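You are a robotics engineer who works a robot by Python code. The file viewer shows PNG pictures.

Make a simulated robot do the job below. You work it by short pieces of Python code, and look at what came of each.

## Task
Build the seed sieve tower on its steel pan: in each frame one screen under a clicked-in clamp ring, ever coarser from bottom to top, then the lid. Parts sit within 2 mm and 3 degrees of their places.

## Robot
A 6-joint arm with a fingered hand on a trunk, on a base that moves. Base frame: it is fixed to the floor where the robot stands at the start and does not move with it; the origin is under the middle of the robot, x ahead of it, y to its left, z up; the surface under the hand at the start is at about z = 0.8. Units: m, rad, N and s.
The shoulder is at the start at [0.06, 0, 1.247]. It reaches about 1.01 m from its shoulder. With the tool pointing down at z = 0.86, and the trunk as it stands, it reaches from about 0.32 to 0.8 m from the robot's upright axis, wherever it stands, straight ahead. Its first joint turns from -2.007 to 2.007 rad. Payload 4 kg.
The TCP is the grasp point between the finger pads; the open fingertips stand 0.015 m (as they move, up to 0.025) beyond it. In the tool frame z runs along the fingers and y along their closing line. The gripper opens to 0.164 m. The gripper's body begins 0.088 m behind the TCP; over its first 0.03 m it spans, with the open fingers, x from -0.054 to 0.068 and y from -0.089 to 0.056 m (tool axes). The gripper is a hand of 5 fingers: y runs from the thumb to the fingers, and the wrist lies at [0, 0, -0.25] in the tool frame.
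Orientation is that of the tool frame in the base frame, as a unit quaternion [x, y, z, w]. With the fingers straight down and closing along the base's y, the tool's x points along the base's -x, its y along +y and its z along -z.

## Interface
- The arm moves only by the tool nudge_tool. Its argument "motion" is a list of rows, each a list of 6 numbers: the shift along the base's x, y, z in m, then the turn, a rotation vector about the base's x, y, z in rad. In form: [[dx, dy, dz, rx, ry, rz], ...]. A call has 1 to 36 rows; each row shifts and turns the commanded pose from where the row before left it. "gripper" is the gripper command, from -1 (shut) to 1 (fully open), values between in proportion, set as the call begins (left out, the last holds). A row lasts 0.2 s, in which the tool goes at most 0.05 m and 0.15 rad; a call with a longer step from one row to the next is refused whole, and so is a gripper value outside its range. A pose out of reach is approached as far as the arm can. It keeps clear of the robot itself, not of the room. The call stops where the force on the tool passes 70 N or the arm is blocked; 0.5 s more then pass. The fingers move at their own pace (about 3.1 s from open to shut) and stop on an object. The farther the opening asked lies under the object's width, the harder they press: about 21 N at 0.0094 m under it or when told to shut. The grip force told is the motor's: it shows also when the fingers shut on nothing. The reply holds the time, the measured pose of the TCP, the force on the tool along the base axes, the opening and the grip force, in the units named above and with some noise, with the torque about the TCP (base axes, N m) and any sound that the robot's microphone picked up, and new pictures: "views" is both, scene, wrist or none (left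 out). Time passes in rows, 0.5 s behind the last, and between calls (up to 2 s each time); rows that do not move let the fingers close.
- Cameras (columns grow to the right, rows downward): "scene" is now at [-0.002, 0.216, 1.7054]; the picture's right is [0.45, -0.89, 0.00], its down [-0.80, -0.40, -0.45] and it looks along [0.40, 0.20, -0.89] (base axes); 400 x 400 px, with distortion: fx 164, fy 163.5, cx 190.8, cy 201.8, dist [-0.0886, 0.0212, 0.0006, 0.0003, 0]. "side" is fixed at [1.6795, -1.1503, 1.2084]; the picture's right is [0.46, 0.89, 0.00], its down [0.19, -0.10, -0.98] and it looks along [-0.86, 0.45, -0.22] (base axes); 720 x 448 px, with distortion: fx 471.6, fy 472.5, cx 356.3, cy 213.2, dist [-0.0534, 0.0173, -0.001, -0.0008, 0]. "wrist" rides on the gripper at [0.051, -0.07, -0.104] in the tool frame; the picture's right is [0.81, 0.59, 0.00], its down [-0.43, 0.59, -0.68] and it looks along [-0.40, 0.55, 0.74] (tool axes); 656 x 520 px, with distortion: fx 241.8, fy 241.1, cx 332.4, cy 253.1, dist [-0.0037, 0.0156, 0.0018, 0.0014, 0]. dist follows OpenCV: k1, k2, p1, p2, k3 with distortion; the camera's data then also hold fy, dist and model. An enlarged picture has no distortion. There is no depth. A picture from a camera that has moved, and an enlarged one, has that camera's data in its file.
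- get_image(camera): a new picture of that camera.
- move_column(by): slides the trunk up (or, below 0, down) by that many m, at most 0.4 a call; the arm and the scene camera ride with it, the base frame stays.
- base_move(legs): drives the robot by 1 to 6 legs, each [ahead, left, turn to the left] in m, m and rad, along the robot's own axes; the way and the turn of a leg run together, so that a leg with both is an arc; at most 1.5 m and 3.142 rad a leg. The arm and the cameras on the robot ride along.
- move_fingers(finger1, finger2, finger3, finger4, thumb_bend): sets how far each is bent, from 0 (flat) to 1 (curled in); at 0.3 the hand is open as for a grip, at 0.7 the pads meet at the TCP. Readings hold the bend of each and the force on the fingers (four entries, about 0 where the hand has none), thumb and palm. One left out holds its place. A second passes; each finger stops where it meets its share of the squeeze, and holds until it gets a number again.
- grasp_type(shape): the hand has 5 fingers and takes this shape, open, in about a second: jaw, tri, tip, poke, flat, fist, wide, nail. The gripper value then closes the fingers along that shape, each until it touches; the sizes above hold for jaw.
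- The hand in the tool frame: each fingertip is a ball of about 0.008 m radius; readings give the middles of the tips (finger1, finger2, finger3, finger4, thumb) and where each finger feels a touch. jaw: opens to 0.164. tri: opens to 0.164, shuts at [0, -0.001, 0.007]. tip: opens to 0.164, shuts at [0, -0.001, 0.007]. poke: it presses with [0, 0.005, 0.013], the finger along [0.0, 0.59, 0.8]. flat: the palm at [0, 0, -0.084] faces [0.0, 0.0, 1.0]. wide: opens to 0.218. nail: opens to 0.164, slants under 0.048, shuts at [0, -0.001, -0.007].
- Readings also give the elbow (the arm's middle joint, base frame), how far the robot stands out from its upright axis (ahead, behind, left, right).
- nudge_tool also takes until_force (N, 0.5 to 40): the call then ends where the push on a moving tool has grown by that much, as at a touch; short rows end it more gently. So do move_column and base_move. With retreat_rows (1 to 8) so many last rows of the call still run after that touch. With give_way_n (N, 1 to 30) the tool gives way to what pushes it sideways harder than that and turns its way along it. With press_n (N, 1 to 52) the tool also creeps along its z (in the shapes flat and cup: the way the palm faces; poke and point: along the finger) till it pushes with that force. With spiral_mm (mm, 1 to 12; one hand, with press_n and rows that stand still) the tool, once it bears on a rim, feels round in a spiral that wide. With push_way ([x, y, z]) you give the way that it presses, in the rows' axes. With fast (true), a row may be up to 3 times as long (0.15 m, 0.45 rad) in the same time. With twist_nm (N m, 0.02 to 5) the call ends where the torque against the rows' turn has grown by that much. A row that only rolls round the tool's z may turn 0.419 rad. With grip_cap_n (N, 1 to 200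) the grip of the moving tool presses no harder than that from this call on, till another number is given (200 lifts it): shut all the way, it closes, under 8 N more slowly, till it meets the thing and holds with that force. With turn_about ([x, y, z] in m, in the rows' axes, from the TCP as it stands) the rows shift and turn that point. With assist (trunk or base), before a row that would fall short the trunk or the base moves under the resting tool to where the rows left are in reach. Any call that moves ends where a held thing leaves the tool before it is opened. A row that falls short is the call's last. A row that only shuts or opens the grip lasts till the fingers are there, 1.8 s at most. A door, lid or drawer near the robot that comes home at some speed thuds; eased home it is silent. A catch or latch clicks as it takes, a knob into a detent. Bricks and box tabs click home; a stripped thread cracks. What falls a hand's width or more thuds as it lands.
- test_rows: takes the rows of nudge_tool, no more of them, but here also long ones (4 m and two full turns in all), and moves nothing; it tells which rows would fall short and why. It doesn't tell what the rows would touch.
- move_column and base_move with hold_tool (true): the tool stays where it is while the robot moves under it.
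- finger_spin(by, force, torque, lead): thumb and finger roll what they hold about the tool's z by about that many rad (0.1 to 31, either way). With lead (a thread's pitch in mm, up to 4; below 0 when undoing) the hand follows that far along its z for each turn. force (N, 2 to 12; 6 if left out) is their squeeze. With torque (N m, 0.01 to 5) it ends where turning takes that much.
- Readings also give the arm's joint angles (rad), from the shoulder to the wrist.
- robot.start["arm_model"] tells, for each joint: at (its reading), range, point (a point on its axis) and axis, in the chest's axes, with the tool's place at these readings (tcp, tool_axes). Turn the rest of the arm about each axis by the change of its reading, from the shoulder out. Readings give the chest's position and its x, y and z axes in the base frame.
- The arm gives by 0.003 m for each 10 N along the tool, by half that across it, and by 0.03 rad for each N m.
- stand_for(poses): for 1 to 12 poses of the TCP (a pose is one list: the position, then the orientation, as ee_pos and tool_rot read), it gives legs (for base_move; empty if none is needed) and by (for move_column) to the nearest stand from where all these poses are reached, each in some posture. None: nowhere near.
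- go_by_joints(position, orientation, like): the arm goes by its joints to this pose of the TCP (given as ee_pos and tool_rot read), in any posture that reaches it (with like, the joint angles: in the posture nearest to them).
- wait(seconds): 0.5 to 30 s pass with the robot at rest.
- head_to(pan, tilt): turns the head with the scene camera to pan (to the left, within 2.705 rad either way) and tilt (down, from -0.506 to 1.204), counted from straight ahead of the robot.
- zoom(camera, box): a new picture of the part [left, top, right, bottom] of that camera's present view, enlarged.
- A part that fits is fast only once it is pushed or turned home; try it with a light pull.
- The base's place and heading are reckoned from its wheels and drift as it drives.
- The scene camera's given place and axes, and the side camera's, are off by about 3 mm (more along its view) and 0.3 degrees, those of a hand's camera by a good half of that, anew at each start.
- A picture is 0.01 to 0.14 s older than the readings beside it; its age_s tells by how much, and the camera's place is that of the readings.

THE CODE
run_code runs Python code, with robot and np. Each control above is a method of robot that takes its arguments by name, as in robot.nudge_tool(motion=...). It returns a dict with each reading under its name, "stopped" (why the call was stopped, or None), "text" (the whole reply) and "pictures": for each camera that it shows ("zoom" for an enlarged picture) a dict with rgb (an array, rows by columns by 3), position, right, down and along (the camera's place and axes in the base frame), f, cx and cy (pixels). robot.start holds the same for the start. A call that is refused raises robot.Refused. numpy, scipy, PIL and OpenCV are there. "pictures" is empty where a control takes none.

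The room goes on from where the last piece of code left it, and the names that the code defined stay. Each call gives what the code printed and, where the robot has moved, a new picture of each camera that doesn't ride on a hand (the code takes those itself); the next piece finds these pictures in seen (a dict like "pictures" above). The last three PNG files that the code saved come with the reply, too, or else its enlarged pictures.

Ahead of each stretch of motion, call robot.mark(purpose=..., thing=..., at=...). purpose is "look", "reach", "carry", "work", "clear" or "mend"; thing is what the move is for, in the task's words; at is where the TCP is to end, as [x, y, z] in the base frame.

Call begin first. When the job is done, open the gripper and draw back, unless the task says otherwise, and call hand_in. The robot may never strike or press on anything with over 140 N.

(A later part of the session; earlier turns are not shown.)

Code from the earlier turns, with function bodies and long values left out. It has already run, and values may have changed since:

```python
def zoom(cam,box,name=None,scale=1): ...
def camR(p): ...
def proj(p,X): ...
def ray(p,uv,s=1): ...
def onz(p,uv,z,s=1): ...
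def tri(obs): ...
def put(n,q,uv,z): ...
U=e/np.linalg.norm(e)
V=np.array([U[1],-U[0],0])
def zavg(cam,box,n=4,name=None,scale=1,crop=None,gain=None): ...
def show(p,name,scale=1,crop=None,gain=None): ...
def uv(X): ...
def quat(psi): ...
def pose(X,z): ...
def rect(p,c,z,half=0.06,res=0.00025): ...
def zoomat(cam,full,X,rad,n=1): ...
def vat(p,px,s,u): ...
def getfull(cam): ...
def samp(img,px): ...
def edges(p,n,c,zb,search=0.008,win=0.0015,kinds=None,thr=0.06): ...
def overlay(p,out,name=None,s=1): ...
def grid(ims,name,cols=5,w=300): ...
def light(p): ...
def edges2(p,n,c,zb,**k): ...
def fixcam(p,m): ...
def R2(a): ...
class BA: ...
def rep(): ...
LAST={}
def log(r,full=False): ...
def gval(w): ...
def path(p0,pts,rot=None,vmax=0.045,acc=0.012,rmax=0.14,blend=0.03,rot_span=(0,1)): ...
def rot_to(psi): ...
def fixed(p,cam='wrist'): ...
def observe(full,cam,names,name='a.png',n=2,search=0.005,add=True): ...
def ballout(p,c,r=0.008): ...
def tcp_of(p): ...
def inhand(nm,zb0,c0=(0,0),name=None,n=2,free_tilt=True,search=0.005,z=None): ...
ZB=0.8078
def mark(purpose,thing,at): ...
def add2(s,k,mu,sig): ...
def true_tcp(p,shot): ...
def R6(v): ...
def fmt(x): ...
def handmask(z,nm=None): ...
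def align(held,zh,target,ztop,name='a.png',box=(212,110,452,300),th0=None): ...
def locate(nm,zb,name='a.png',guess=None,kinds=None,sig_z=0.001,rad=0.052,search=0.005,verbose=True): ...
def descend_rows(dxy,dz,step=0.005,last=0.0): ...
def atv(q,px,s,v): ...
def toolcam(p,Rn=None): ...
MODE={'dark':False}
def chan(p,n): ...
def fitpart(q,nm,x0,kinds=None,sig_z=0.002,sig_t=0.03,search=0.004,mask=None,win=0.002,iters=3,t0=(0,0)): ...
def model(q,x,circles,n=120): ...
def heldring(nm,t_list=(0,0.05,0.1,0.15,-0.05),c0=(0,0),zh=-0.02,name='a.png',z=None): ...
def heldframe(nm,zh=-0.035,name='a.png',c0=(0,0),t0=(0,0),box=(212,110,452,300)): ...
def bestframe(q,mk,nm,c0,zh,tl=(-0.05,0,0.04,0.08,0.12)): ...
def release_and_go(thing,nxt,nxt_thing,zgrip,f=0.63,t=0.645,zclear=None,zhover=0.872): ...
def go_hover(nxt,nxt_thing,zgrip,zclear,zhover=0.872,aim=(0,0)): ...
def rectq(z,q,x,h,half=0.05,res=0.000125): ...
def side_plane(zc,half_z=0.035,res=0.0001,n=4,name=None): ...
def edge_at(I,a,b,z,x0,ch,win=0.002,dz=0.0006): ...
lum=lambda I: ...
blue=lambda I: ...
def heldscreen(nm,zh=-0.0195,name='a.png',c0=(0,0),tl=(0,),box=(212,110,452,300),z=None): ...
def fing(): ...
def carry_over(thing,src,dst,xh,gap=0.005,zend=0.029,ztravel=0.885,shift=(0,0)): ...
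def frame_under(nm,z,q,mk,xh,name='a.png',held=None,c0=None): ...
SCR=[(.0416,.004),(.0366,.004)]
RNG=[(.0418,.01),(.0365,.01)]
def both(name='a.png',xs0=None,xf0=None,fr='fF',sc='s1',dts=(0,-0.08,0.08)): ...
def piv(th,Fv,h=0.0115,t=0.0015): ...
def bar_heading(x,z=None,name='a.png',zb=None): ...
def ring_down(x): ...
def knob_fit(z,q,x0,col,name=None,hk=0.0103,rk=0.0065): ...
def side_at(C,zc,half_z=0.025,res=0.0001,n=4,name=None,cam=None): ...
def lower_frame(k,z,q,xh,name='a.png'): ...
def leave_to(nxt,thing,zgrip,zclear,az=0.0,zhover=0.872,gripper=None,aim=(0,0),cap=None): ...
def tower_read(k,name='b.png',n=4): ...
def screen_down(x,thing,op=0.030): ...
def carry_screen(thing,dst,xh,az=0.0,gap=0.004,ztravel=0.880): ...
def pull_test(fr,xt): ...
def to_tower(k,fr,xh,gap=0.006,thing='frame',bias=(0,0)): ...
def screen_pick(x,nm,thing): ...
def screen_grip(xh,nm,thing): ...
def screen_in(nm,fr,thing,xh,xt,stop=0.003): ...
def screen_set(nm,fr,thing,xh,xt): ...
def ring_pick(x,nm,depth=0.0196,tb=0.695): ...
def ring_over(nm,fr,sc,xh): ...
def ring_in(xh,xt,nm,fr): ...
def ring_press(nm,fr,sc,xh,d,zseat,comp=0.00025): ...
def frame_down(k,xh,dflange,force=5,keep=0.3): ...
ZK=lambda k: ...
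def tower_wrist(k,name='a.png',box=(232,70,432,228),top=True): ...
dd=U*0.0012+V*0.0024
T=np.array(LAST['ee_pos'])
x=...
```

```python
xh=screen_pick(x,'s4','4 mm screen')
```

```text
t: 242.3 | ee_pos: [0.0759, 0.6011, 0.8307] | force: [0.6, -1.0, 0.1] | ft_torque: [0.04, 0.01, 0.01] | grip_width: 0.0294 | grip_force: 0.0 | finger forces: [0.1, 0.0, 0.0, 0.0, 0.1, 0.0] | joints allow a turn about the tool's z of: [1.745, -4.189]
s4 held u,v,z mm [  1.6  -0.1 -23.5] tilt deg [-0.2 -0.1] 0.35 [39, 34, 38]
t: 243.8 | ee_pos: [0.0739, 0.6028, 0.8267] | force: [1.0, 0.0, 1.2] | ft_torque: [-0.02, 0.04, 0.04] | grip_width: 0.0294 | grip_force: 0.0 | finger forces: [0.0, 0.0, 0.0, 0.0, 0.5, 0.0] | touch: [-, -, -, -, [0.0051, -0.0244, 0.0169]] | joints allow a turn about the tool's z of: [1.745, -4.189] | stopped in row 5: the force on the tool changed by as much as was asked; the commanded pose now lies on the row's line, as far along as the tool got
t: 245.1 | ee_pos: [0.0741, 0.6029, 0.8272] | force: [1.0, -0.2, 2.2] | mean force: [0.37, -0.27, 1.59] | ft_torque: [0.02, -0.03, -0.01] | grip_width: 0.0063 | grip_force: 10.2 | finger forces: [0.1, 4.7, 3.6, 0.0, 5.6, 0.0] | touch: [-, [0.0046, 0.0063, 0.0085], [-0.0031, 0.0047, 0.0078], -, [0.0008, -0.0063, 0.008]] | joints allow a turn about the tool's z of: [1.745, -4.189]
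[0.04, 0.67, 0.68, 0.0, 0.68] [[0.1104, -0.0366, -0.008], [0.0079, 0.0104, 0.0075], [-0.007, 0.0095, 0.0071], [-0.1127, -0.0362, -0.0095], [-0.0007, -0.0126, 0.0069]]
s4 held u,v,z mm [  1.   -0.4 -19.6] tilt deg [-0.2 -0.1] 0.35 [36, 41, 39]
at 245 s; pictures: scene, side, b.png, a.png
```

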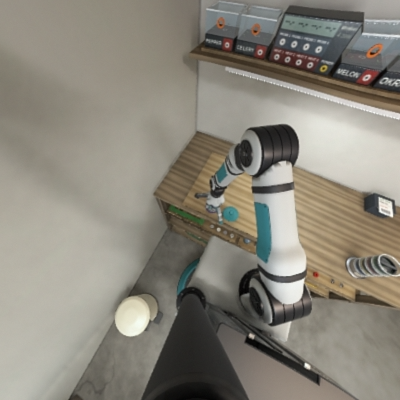

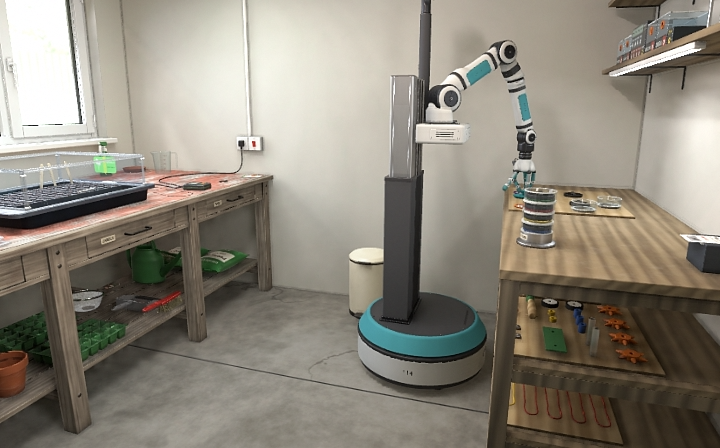

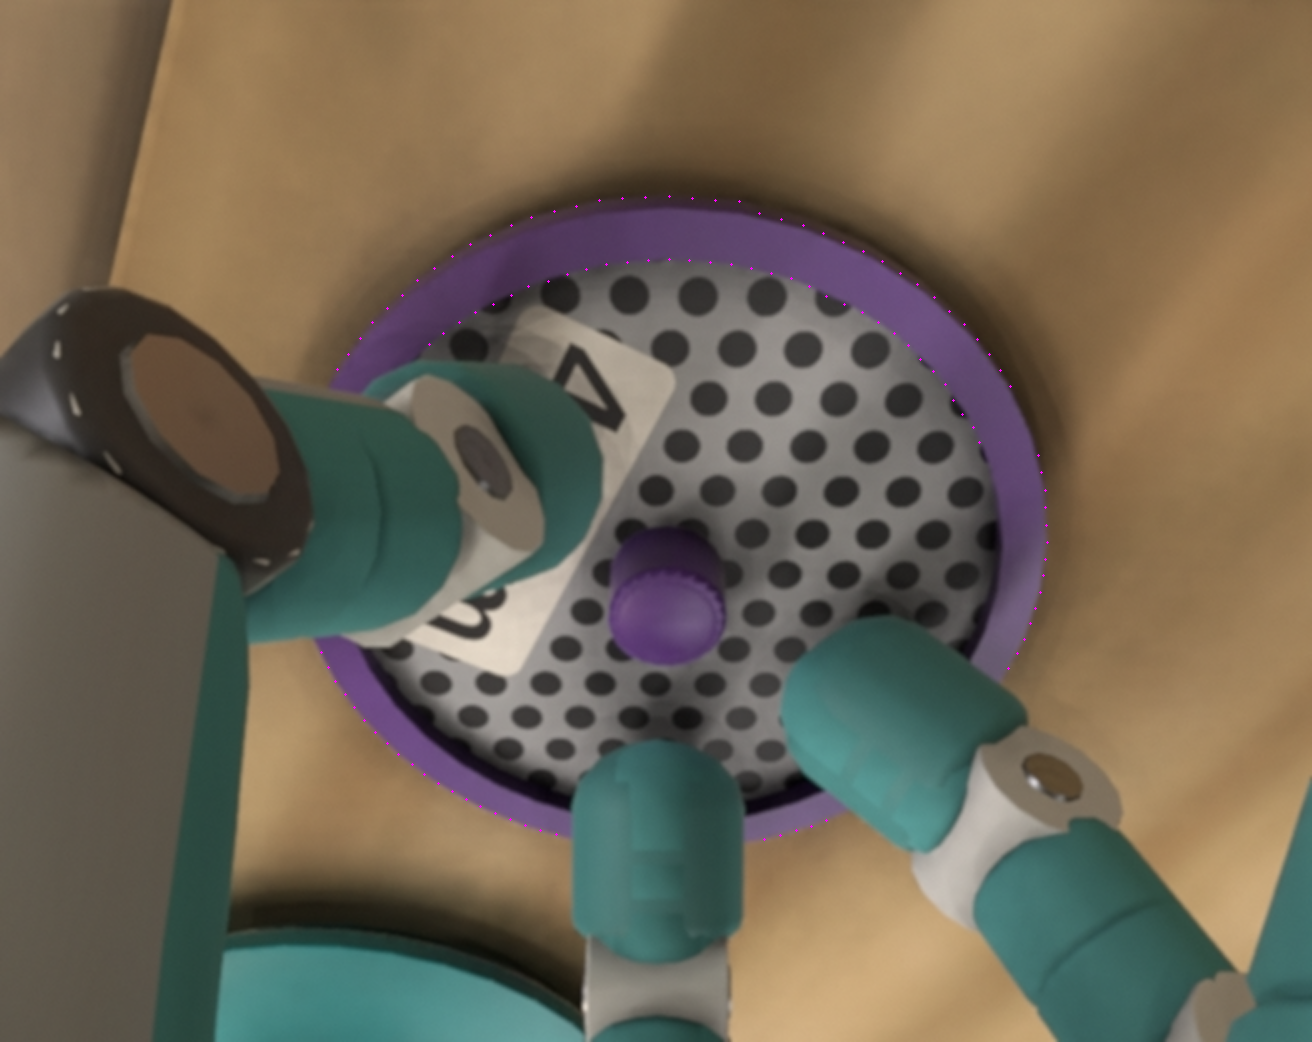

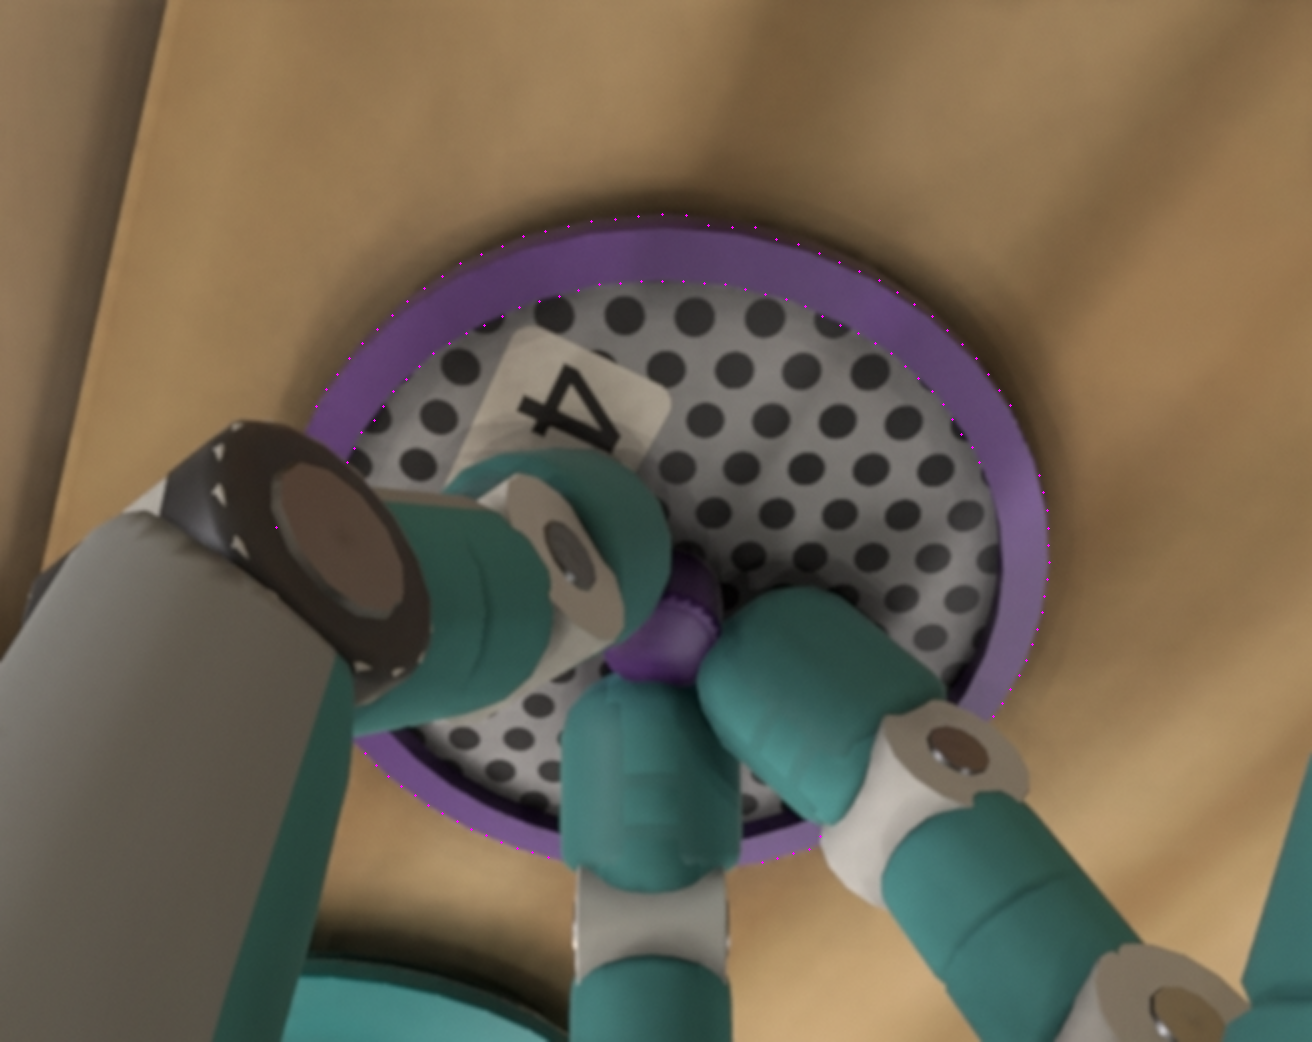

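```python
xr=carry_screen('4 mm screen','fA',xh)
xh,z,q,mk=heldscreen('s4',zh=xh[2],c0=xr,name=None)
xt,d=frame_under('fA',z,q,mk,xh,held=SCR)
```

```text
19 every row is in reach
t: 249.3 | ee_pos: [0.476, 0.5267, 0.8684] | force: [-0.2, 0.4, 0.1] | ft_torque: [-0.03, -0.01, -0.01] | grip_width: 0.0088 | grip_force: 9.9 | finger forces: [0.1, 6.0, 6.4, 0.0, 8.4, 0.0] | touch: [-, [0.0041, 0.0063, 0.0069], [-0.0023, 0.0044, 0.0073], -, [0.0006, -0.0056, 0.0057]] | joints allow a turn about the tool's z of: [2.967, -2.793]
[0.18, 0.68, 0.69, 0.27, 0.68]
s4 held u,v,z mm [  1.5  -0.5 -19.5] tilt deg [1.2 0.3] 0.42 [39, 41, 38]
fA u,v,z mm [  0.8  -2.3 -60.3] tilt deg [ 0. -0.] 0.46 [30, 34, 34] d uv mm [-0.7 -1.7] gap 2.7
at 249 s; pictures: scene, side, a.png
```

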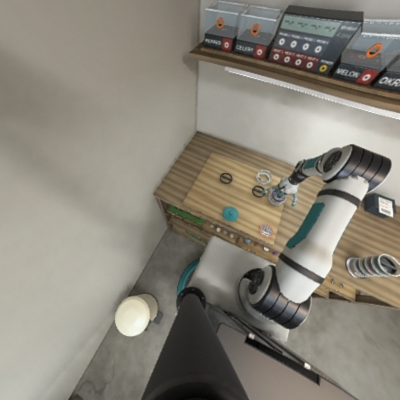

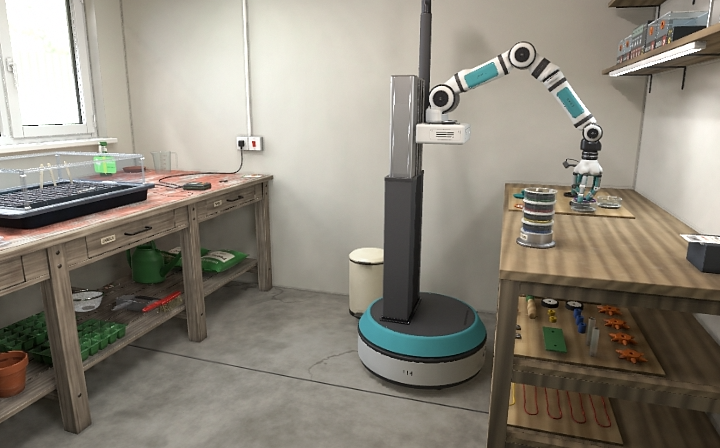

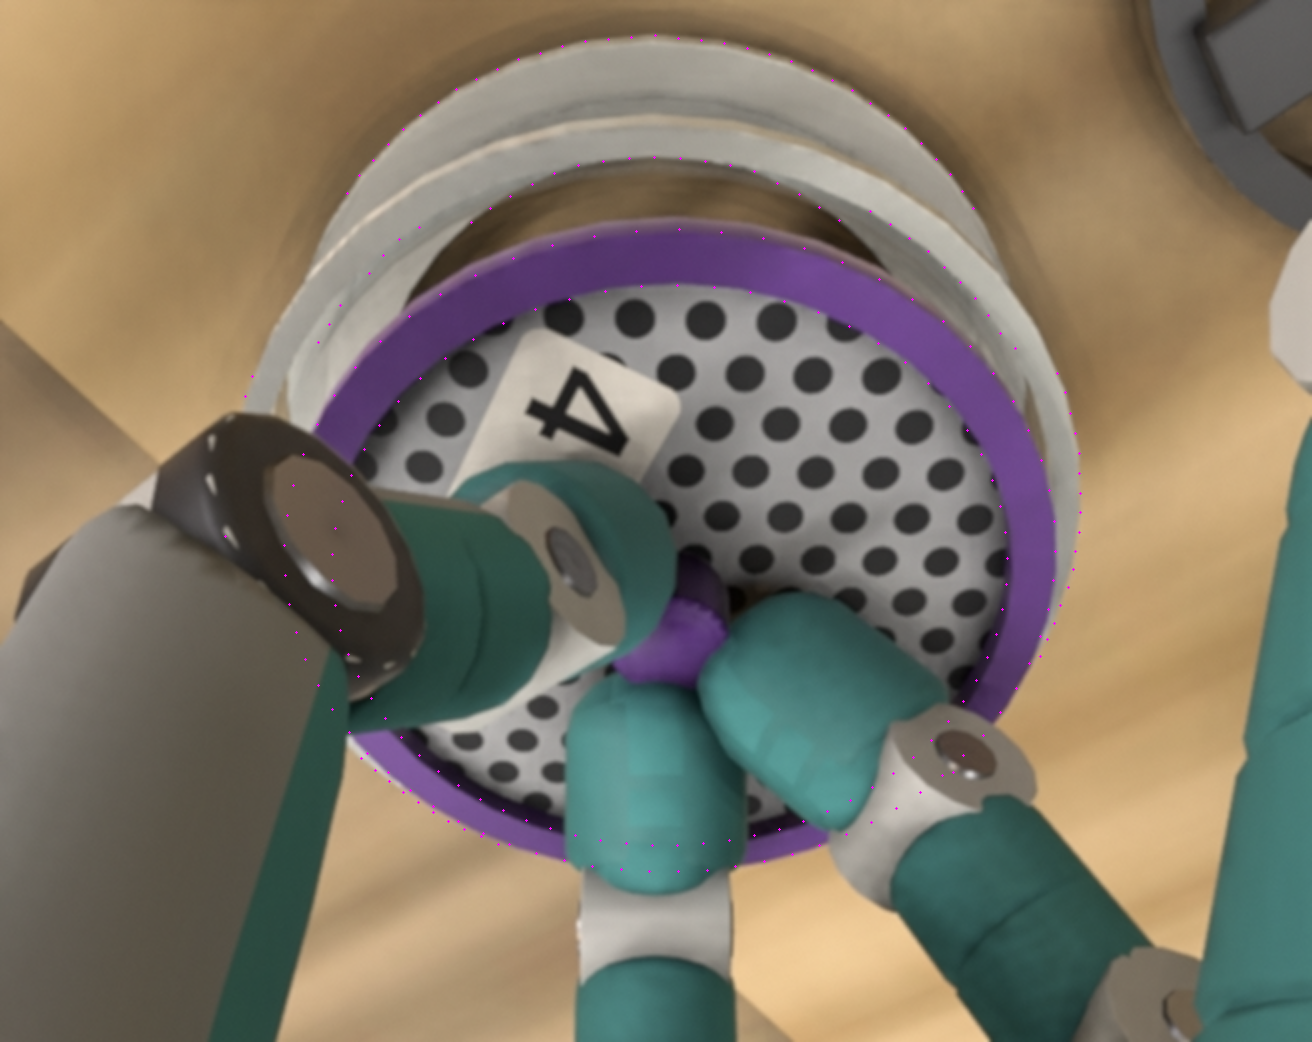

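```python
xh,xt=screen_in('s4','fA','4 mm screen',xh,xt)
if not LAST['stopped'] and np.linalg.norm(xh[:2]-xt[:2])<0.0018:
    xh,xt=screen_set('s4','fA','4 mm screen',xh,xt)
```

```text
t: 251.3 | ee_pos: [0.4739, 0.5249, 0.8404] | force: [0.0, 0.1, 0.1] | ft_torque: [0.03, 0.01, 0.02] | grip_width: 0.0088 | grip_force: 9.8 | finger forces: [0.0, 6.1, 6.1, 0.1, 8.3, 0.1] | touch: [-, [0.004, 0.0062, 0.0061], [-0.0022, 0.0049, 0.0067], -, [0.0007, -0.0061, 0.0069]] | joints allow a turn about the tool's z of: [2.967, -2.793]
s4 held u,v,z mm [  1.5  -0.7 -19.3] tilt deg [0.9 0.5] 0.45 [37, 38, 21]
fA u,v,z mm [  2.3  -0.6 -33.4] tilt deg [ 0. -0.] 0.39 [43, 34, 35] d uv mm [0.9 0. ] gap -23.9
t: 252.3 | ee_pos: [0.472, 0.524, 0.835] | force: [0.5, -0.7, -0.1] | ft_torque: [-0.03, -0.01, 0.03] | grip_width: 0.0088 | grip_force: 10.1 | finger forces: [0.0, 5.9, 6.8, 0.1, 8.3, 0.0] | touch: [-, [0.0039, 0.0063, 0.0069], [-0.0031, 0.0057, 0.009], -, [0.0013, -0.0064, 0.0065]] | joints allow a turn about the tool's z of: [2.967, -2.793]
t: 253.8 | ee_pos: [0.4719, 0.5241, 0.8352] | force: [0.3, 0.4, 0.7] | mean force: [0.17, 0.01, 0.35] | ft_torque: [0.01, 0.02, 0.0] | grip_width: 0.0132 | grip_force: 0.1 | finger forces: [0.0, 0.4, 0.1, 0.0, 0.0, 0.0] | joints allow a turn about the tool's z of: [2.967, -2.793]
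[0.2, 0.67, 0.67, 0.27, 0.67] [[0.096, -0.0313, 0.0018], [0.0092, 0.0128, 0.0066], [-0.0086, 0.0118, 0.0067], [-0.0891, -0.0297, 0.0041], [0.0006, -0.0133, 0.0075]]
s4 held u,v,z mm [  0.9  -0.7 -19.1] tilt deg [0.9 1. ] 0.77 [38, 12, 35]
fA u,v,z mm [  1.1   0.  -28.8] tilt deg [0. 0.] 0.44 [31, 31, 35] d uv mm [0.3 0.7] gap -28.3
at 254 s; pictures: scene, side, a.png
```

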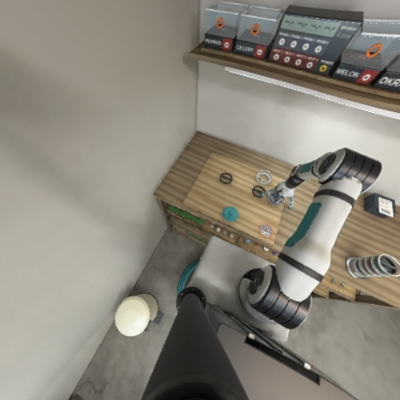

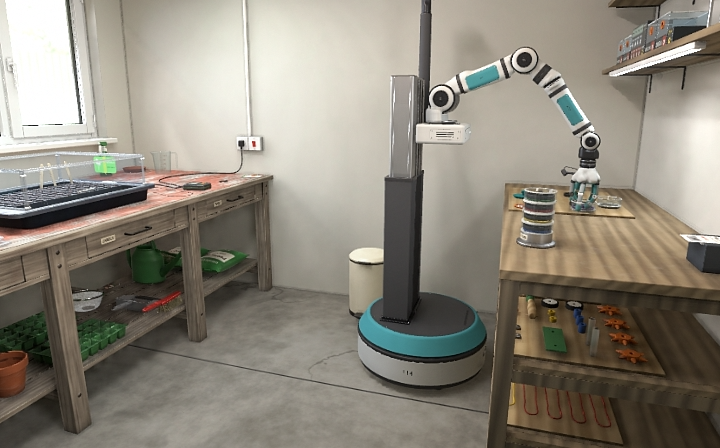

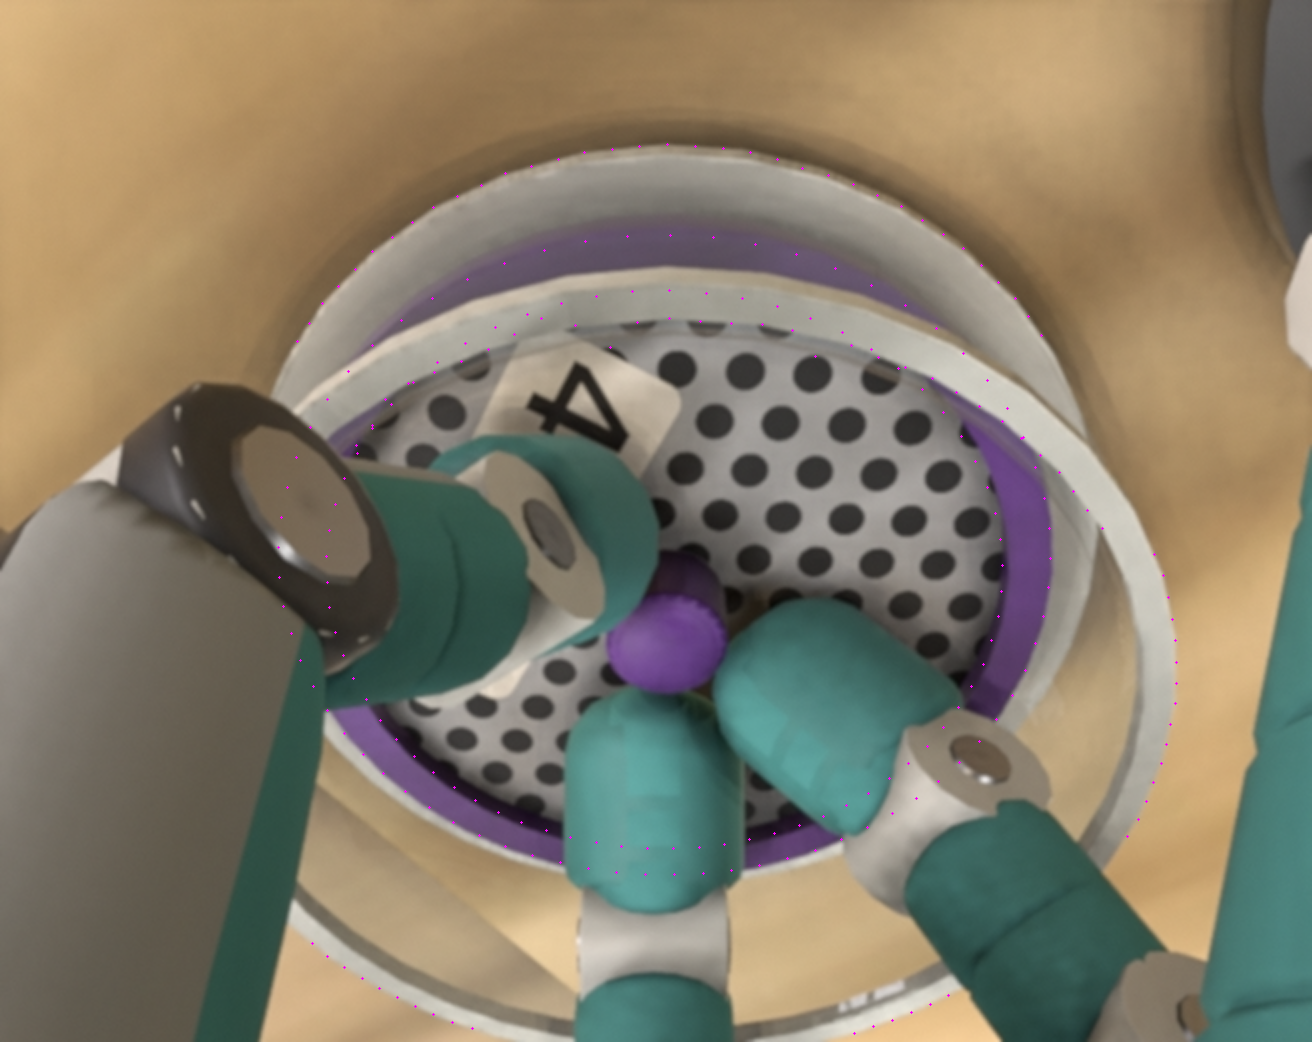

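```python
leave_to('rD','clamp ring',0.8270,0.866,aim=(V*-0.0005)[:2])
if not LAST['stopped']:
    MODE['dark']=False; x=locate('rD',ZB); bar_heading(x,name='b.png')
```

```text
13 every row is in reach
t: 256.8 | ee_pos: [0.2364, 0.7623, 0.8723] | force: [0.6, -0.3, -0.5] | ft_torque: [-0.03, -0.02, 0.01] | grip_width: 0.0147 | grip_force: 0.0 | finger forces: [0.1, 0.0, 0.1, 0.0, 0.1, 0.0] | joints allow a turn about the tool's z of: [2.443, -3.316]
tri [0.01, 0.66, 0.66, 0.0, 0.66] [[0.1105, -0.0361, -0.0073], [0.0092, 0.0128, 0.0066], [-0.0092, 0.0113, 0.007], [-0.1134, -0.0371, -0.0108], [-0.0002, -0.0147, 0.0066]]
rD from TCP u,v,z mm [  2.2  -1.  -64.4] tilt deg [ 0. -0.] 0.25 [('ro', 48), ('ri', 30), ('rib', 34)] | against plan uv [ 1.8 -2.1]
at 257 s; pictures: scene, side, a.png, b.png
```

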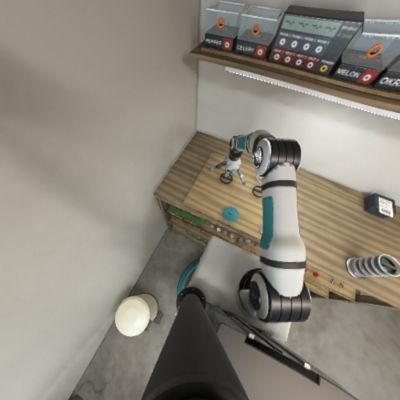

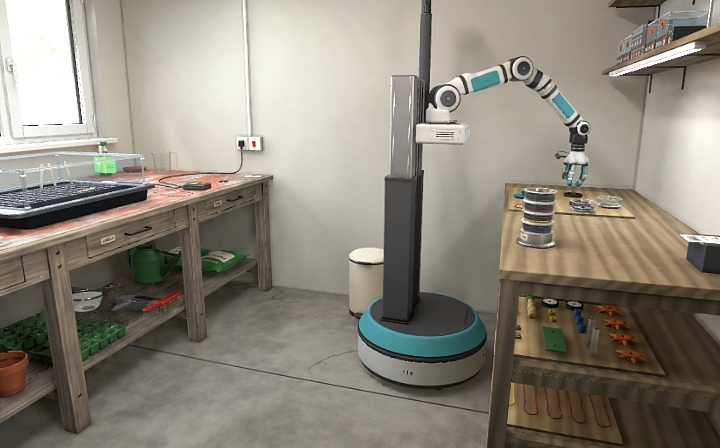

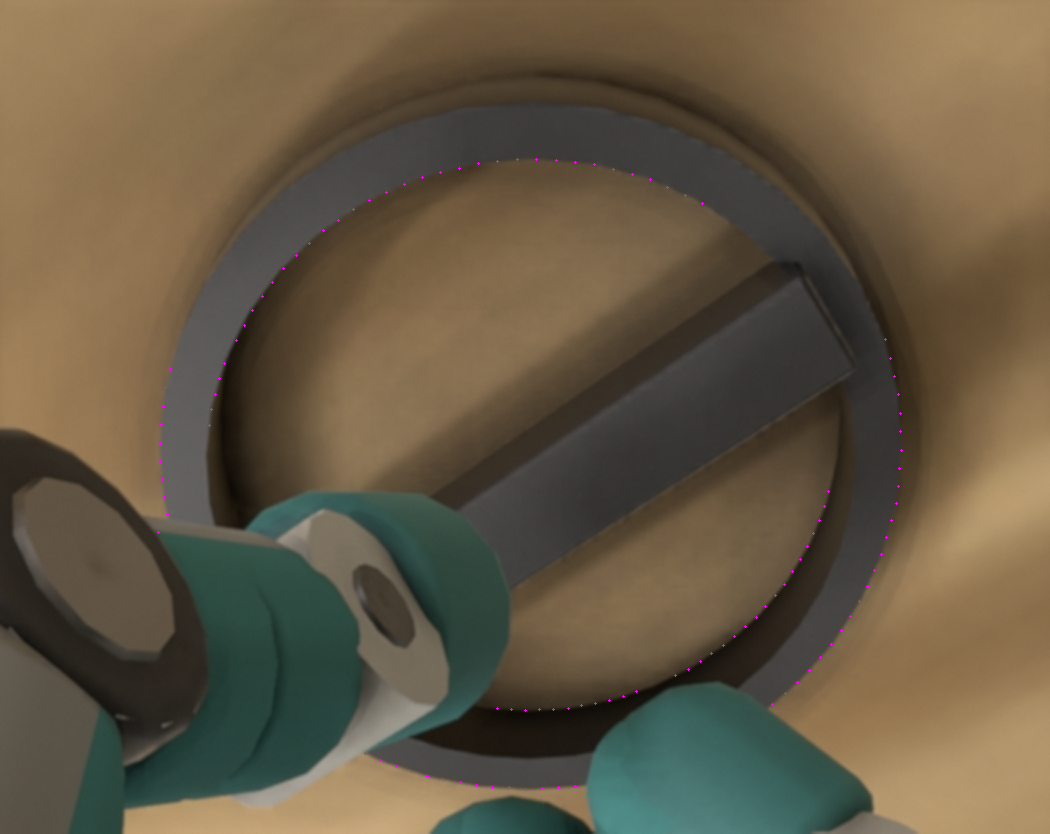

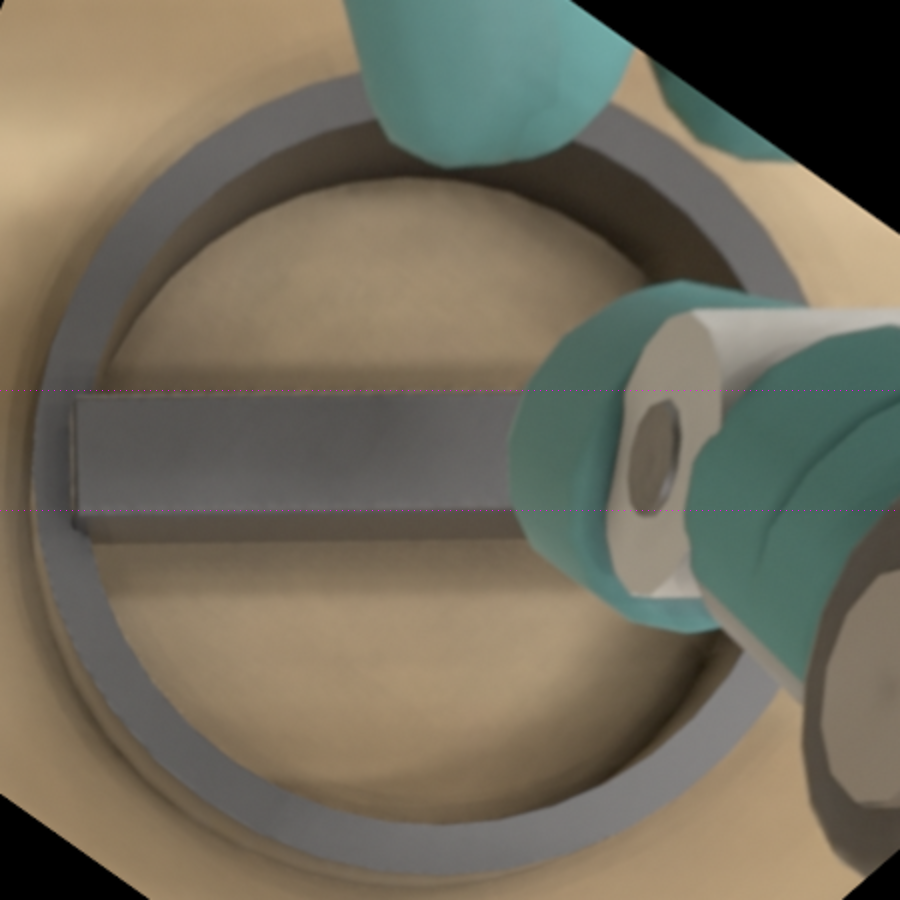

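```python
xh=ring_pick(x,'rD',depth=0.0200,tb=0.702)
if xh is not None and LAST['grip_force']>11 and np.degrees(np.linalg.norm(xh[3:]))<4:
    xh,xt=ring_over('rD','fA','s4',xh)
```

```text
t: 258.5 | ee_pos: [0.2349, 0.7654, 0.8293] | force: [0.4, -0.1, -0.4] | ft_torque: [0.02, 0.02, 0.01] | grip_width: 0.0283 | grip_force: 0.1 | finger forces: [0.1, 0.0, 0.0, 0.0, 0.1, 0.1] | joints allow a turn about the tool's z of: [2.443, -3.316]
  bend [0.01, 0.63, 0.63, 0.0, 0.63] tips [[0.0131, 0.0182, 0.0065], [-0.0129, 0.0175, 0.0059], [-0.0001, -0.0231, 0.0059]]
rD u,v,z mm [  0.6  -1.5 -19. ] tilt deg [ 4.1 -0.7] 0.86
t: 259.8 | ee_pos: [0.2352, 0.7663, 0.8298] | force: [-0.6, -1.0, 1.0] | mean force: [-0.26, -0.05, 0.87] | ft_torque: [0.0, 0.0, -0.02] | grip_width: 0.1003 | grip_force: 13.8 | finger forces: [0.0, 7.1, 7.0, 0.0, 14.1, 0.1] | touch: [-, [0.006, 0.0079, 0.0067], [-0.0062, 0.008, 0.0071], -, [0.0001, -0.0047, 0.0075]]
  bend [0.0, 0.67, 0.67, 0.0, 0.7] tips [[0.0075, 0.0136, 0.0075], [-0.0082, 0.0134, 0.0069], [0.0004, -0.0103, 0.0079]]
t: 260.3 | ee_pos: [0.2354, 0.7665, 0.8293] | force: [0.4, 0.7, 0.2] | mean force: [-0.29, 0.21, 0.92] | ft_torque: [0.03, -0.05, -0.03] | grip_width: 0.1002 | grip_force: 13.0 | finger forces: [0.0, 6.8, 6.5, 0.1, 12.7, 0.0] | touch: [-, [0.0068, 0.0076, 0.007], [-0.0066, 0.0083, 0.0068], -, [0.0001, -0.0034, 0.0069]]
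  bend [0.0, 0.66, 0.66, 0.0, 0.7] tips [[0.0075, 0.0136, 0.0075], [-0.0082, 0.0134, 0.0069], [-0.0005, -0.0086, 0.0066]]
rD u,v,z mm [ -1.    0.1 -21. ] tilt deg [0.6 0.2] 0.9
15 every row is in reach
t: 263.6 | ee_pos: [0.47, 0.5255, 0.872] | force: [0.4, 0.0, 0.1] | ft_torque: [-0.01, -0.02, 0.0] | grip_width: 0.1003 | grip_force: 13.2 | finger forces: [0.0, 6.7, 6.7, 0.0, 12.9, 0.0] | touch: [-, [0.0072, 0.0088, 0.007], [-0.0068, 0.0082, 0.007], -, [0.0, -0.0039, 0.0076]] | joints allow a turn about the tool's z of: [2.967, -2.793]
  bend [0.0, 0.66, 0.66, 0.0, 0.7] tips [[0.0071, 0.0138, 0.0072], [-0.0084, 0.0142, 0.0061], [-0.0005, -0.0086, 0.0066]]
rD u,v,z mm [ -1.4  -0.  -21.7] tilt deg [ 4.1 -0.2] 0.43
fA u,v,z mm [ -0.2   0.6 -64.2] tilt deg [ 0. -0.] 0.4 [27, 37, 35] d uv mm [1.2 0.7] gap 4.5
screen in frame u,v,z mm [-0.2 -0.8  9.6] tilt deg [ 0. -0.] 1.5602600095510066 [17, 21, 33]
at 264 s; pictures: scene, side, b.png, a.png
```

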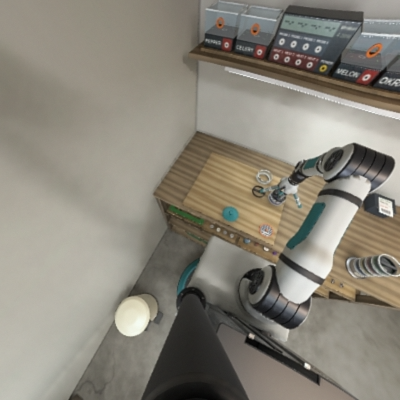

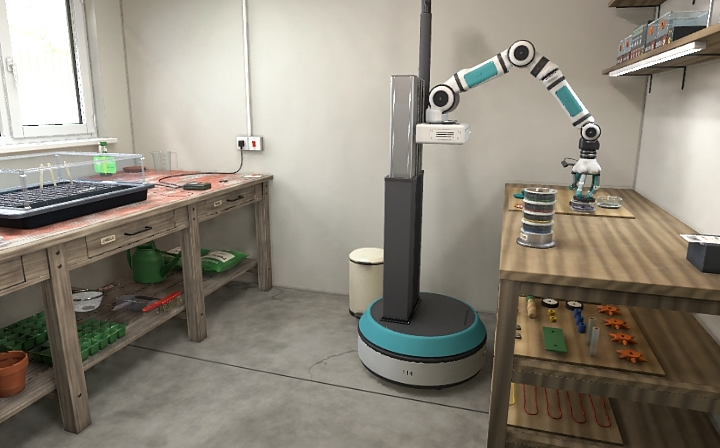

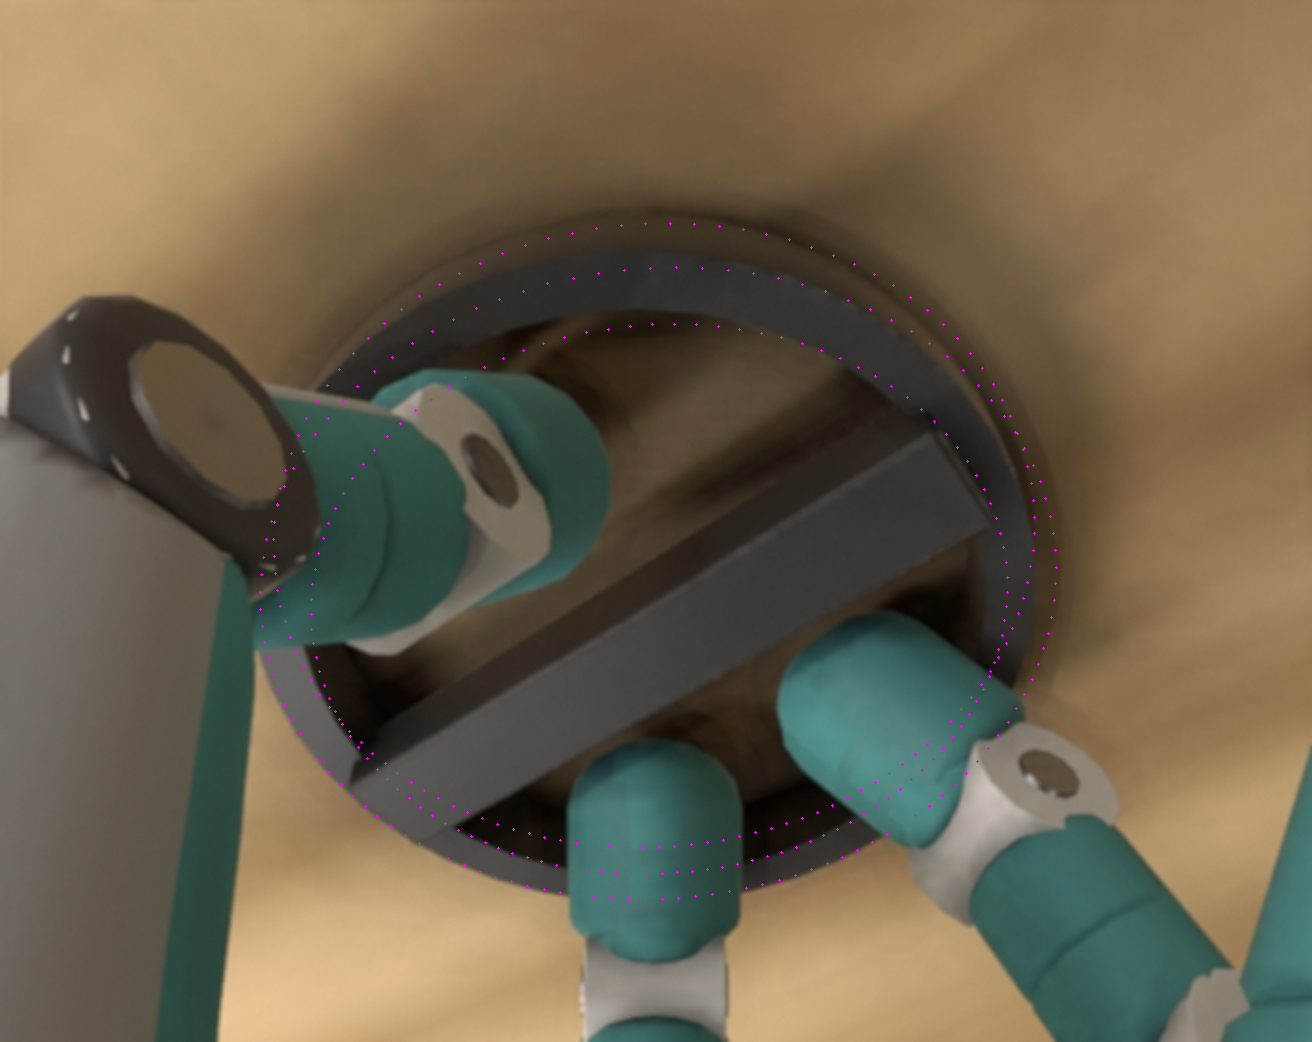

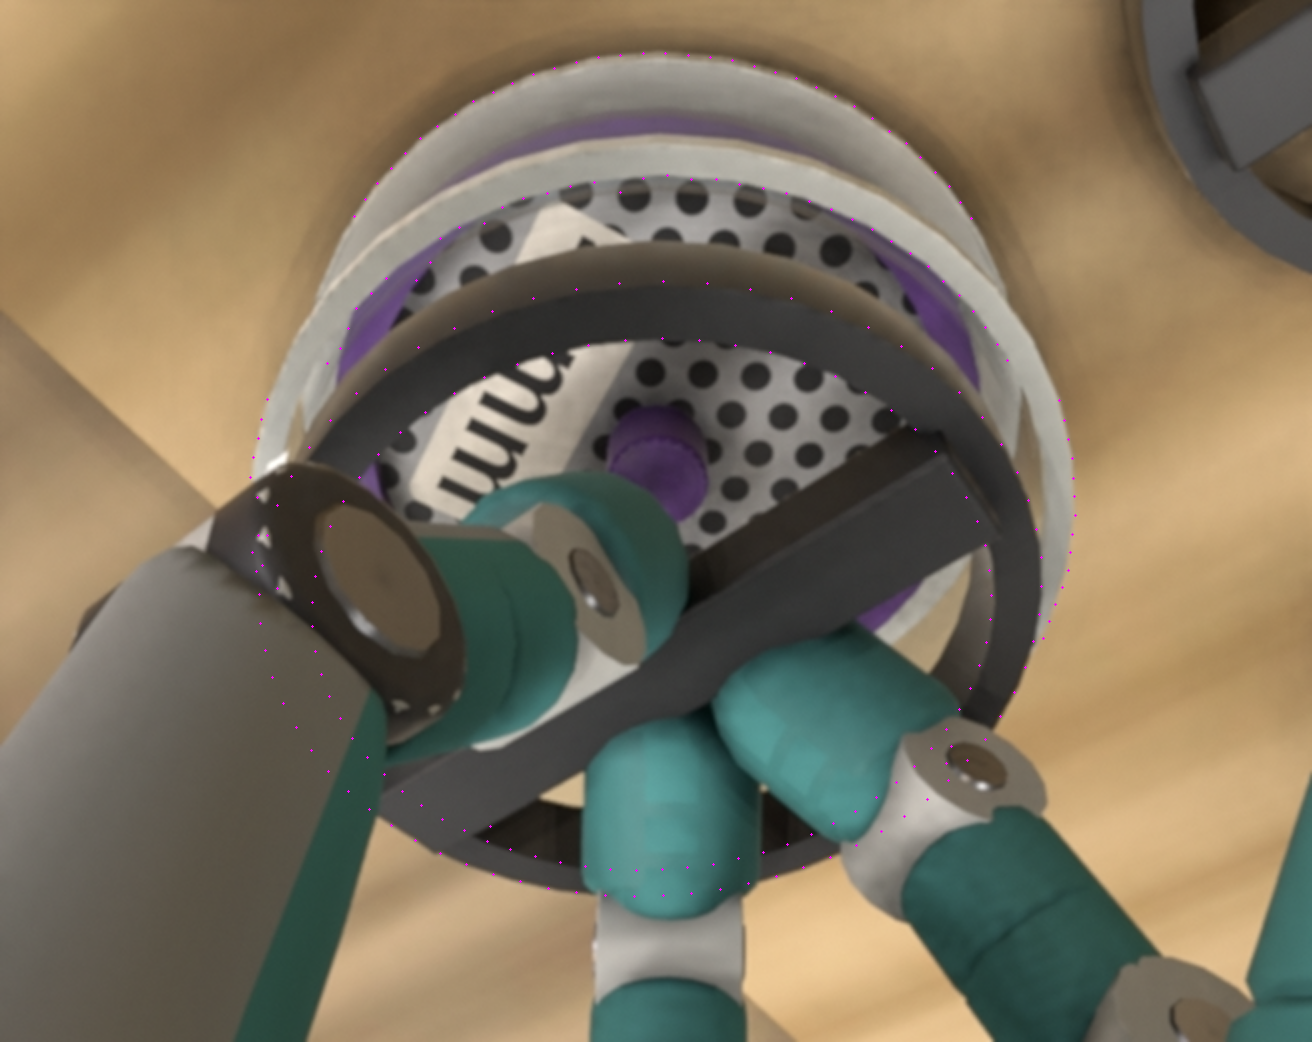

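```python
def ring_press(nm,fr,sc,xh,d,zseat,comp=0.00015,force=13):
    T=np.array(LAST['ee_pos'])
    mark('work','clamp ring',[*(T[:2]+d),zseat])
    log(robot.nudge_tool(motion=[R6([*d,-0.001]),R6([0,0,-0.002])]+[R6(-V*comp+[0,0,-0.002])]*7,until_force=force)); fing()
    xh,z,q,mk=heldring(nm,c0=xh[:2],zh=xh[2]+0.001,name=None,t_list=(0,0.03,-0.03))
    xt,d=frame_under(fr,z,q,mk,xh,held=RNG,c0=xh[:2])
    x_,o_,e_=fitpart(q,sc,xt[:3]+[0,0,0.0097],mask=mk,sig_z=0.0003,sig_t=0.002,search=0.002); print('screen in frame',fmt(np.r_[x_[:3]-xt[:3],x_[3:]]),e_,[len(p_) for k,p_ in o_])
    C=np.array(LAST['ee_pos'][:2])+xt[:2]; side_at(C,ZB+0.02,0.03,name='b.png')
    return xh,xt
zseat,xh,xt=ring_in(xh,xt,'rD','fA'); print(zseat)
d=xt[:2]-xh[:2]
if not LAST['stopped'] and np.linalg.norm(d)<0.0018:
    xh,xt=ring_press('rD','fA','s4',xh,d-V[:2]*0.0002,zseat)
```

```text
t: 265.5 | ee_pos: [0.4691, 0.5256, 0.8499] | force: [-0.4, -0.3, -0.1] | ft_torque: [0.02, -0.01, -0.03] | grip_width: 0.1006 | grip_force: 13.3 | finger forces: [0.0, 6.8, 6.6, 0.0, 13.0, 0.0] | touch: [-, [0.0069, 0.008, 0.0071], [-0.0068, 0.0085, 0.0055], -, [-0.0003, -0.0041, 0.0082]] | joints allow a turn about the tool's z of: [2.967, -2.793]
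  bend [0.0, 0.66, 0.66, 0.0, 0.7] tips [[0.0071, 0.0138, 0.0072], [-0.0084, 0.0142, 0.0061], [-0.0005, -0.0086, 0.0066]]
rD u,v,z mm [ -1.4  -0.1 -21.7] tilt deg [4.2 0. ] 0.39
fA u,v,z mm [ -1.5   0.7 -41.9] tilt deg [0. 0.] 0.41 [43, 38, 36] d uv mm [-0.1  0.8] gap -17.8
0.8434889281773068
t: 267.7 | ee_pos: [0.4701, 0.5258, 0.8436] | force: [0.2, -0.3, 2.5] | ft_torque: [0.03, -0.03, -0.01] | grip_width: 0.1014 | grip_force: 13.4 | finger forces: [0.0, 7.1, 6.9, 0.1, 13.3, 0.0] | touch: [-, [0.0073, 0.0076, 0.0069], [-0.0075, 0.0079, 0.0063], -, [-0.0002, -0.0037, 0.007]] | joints allow a turn about the tool's z of: [2.967, -2.793] | heard: snap | stopped in row 8: the force on the tool changed by as much as was asked; the commanded pose now lies on the row's line, as far along as the tool got
  bend [0.0, 0.66, 0.67, 0.0, 0.7] tips [[0.0077, 0.0123, 0.0065], [-0.0067, 0.0134, 0.0064], [-0.0005, -0.0086, 0.0066]]
rD u,v,z mm [ -1.3   0.4 -20.9] tilt deg [-0.   0.1] 0.42
fA u,v,z mm [ -1.2   0.6 -36.5] tilt deg [0. 0.] 0.33 [37, 37, 36] d uv mm [0.1 0.2] gap -22.5
screen in frame u,v,z mm [-0.9 -1.1  9.7] tilt deg [0. 0.] 0.9865644561576035 [3, 31]
at 268 s; pictures: scene, side, a.png, b.png
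```

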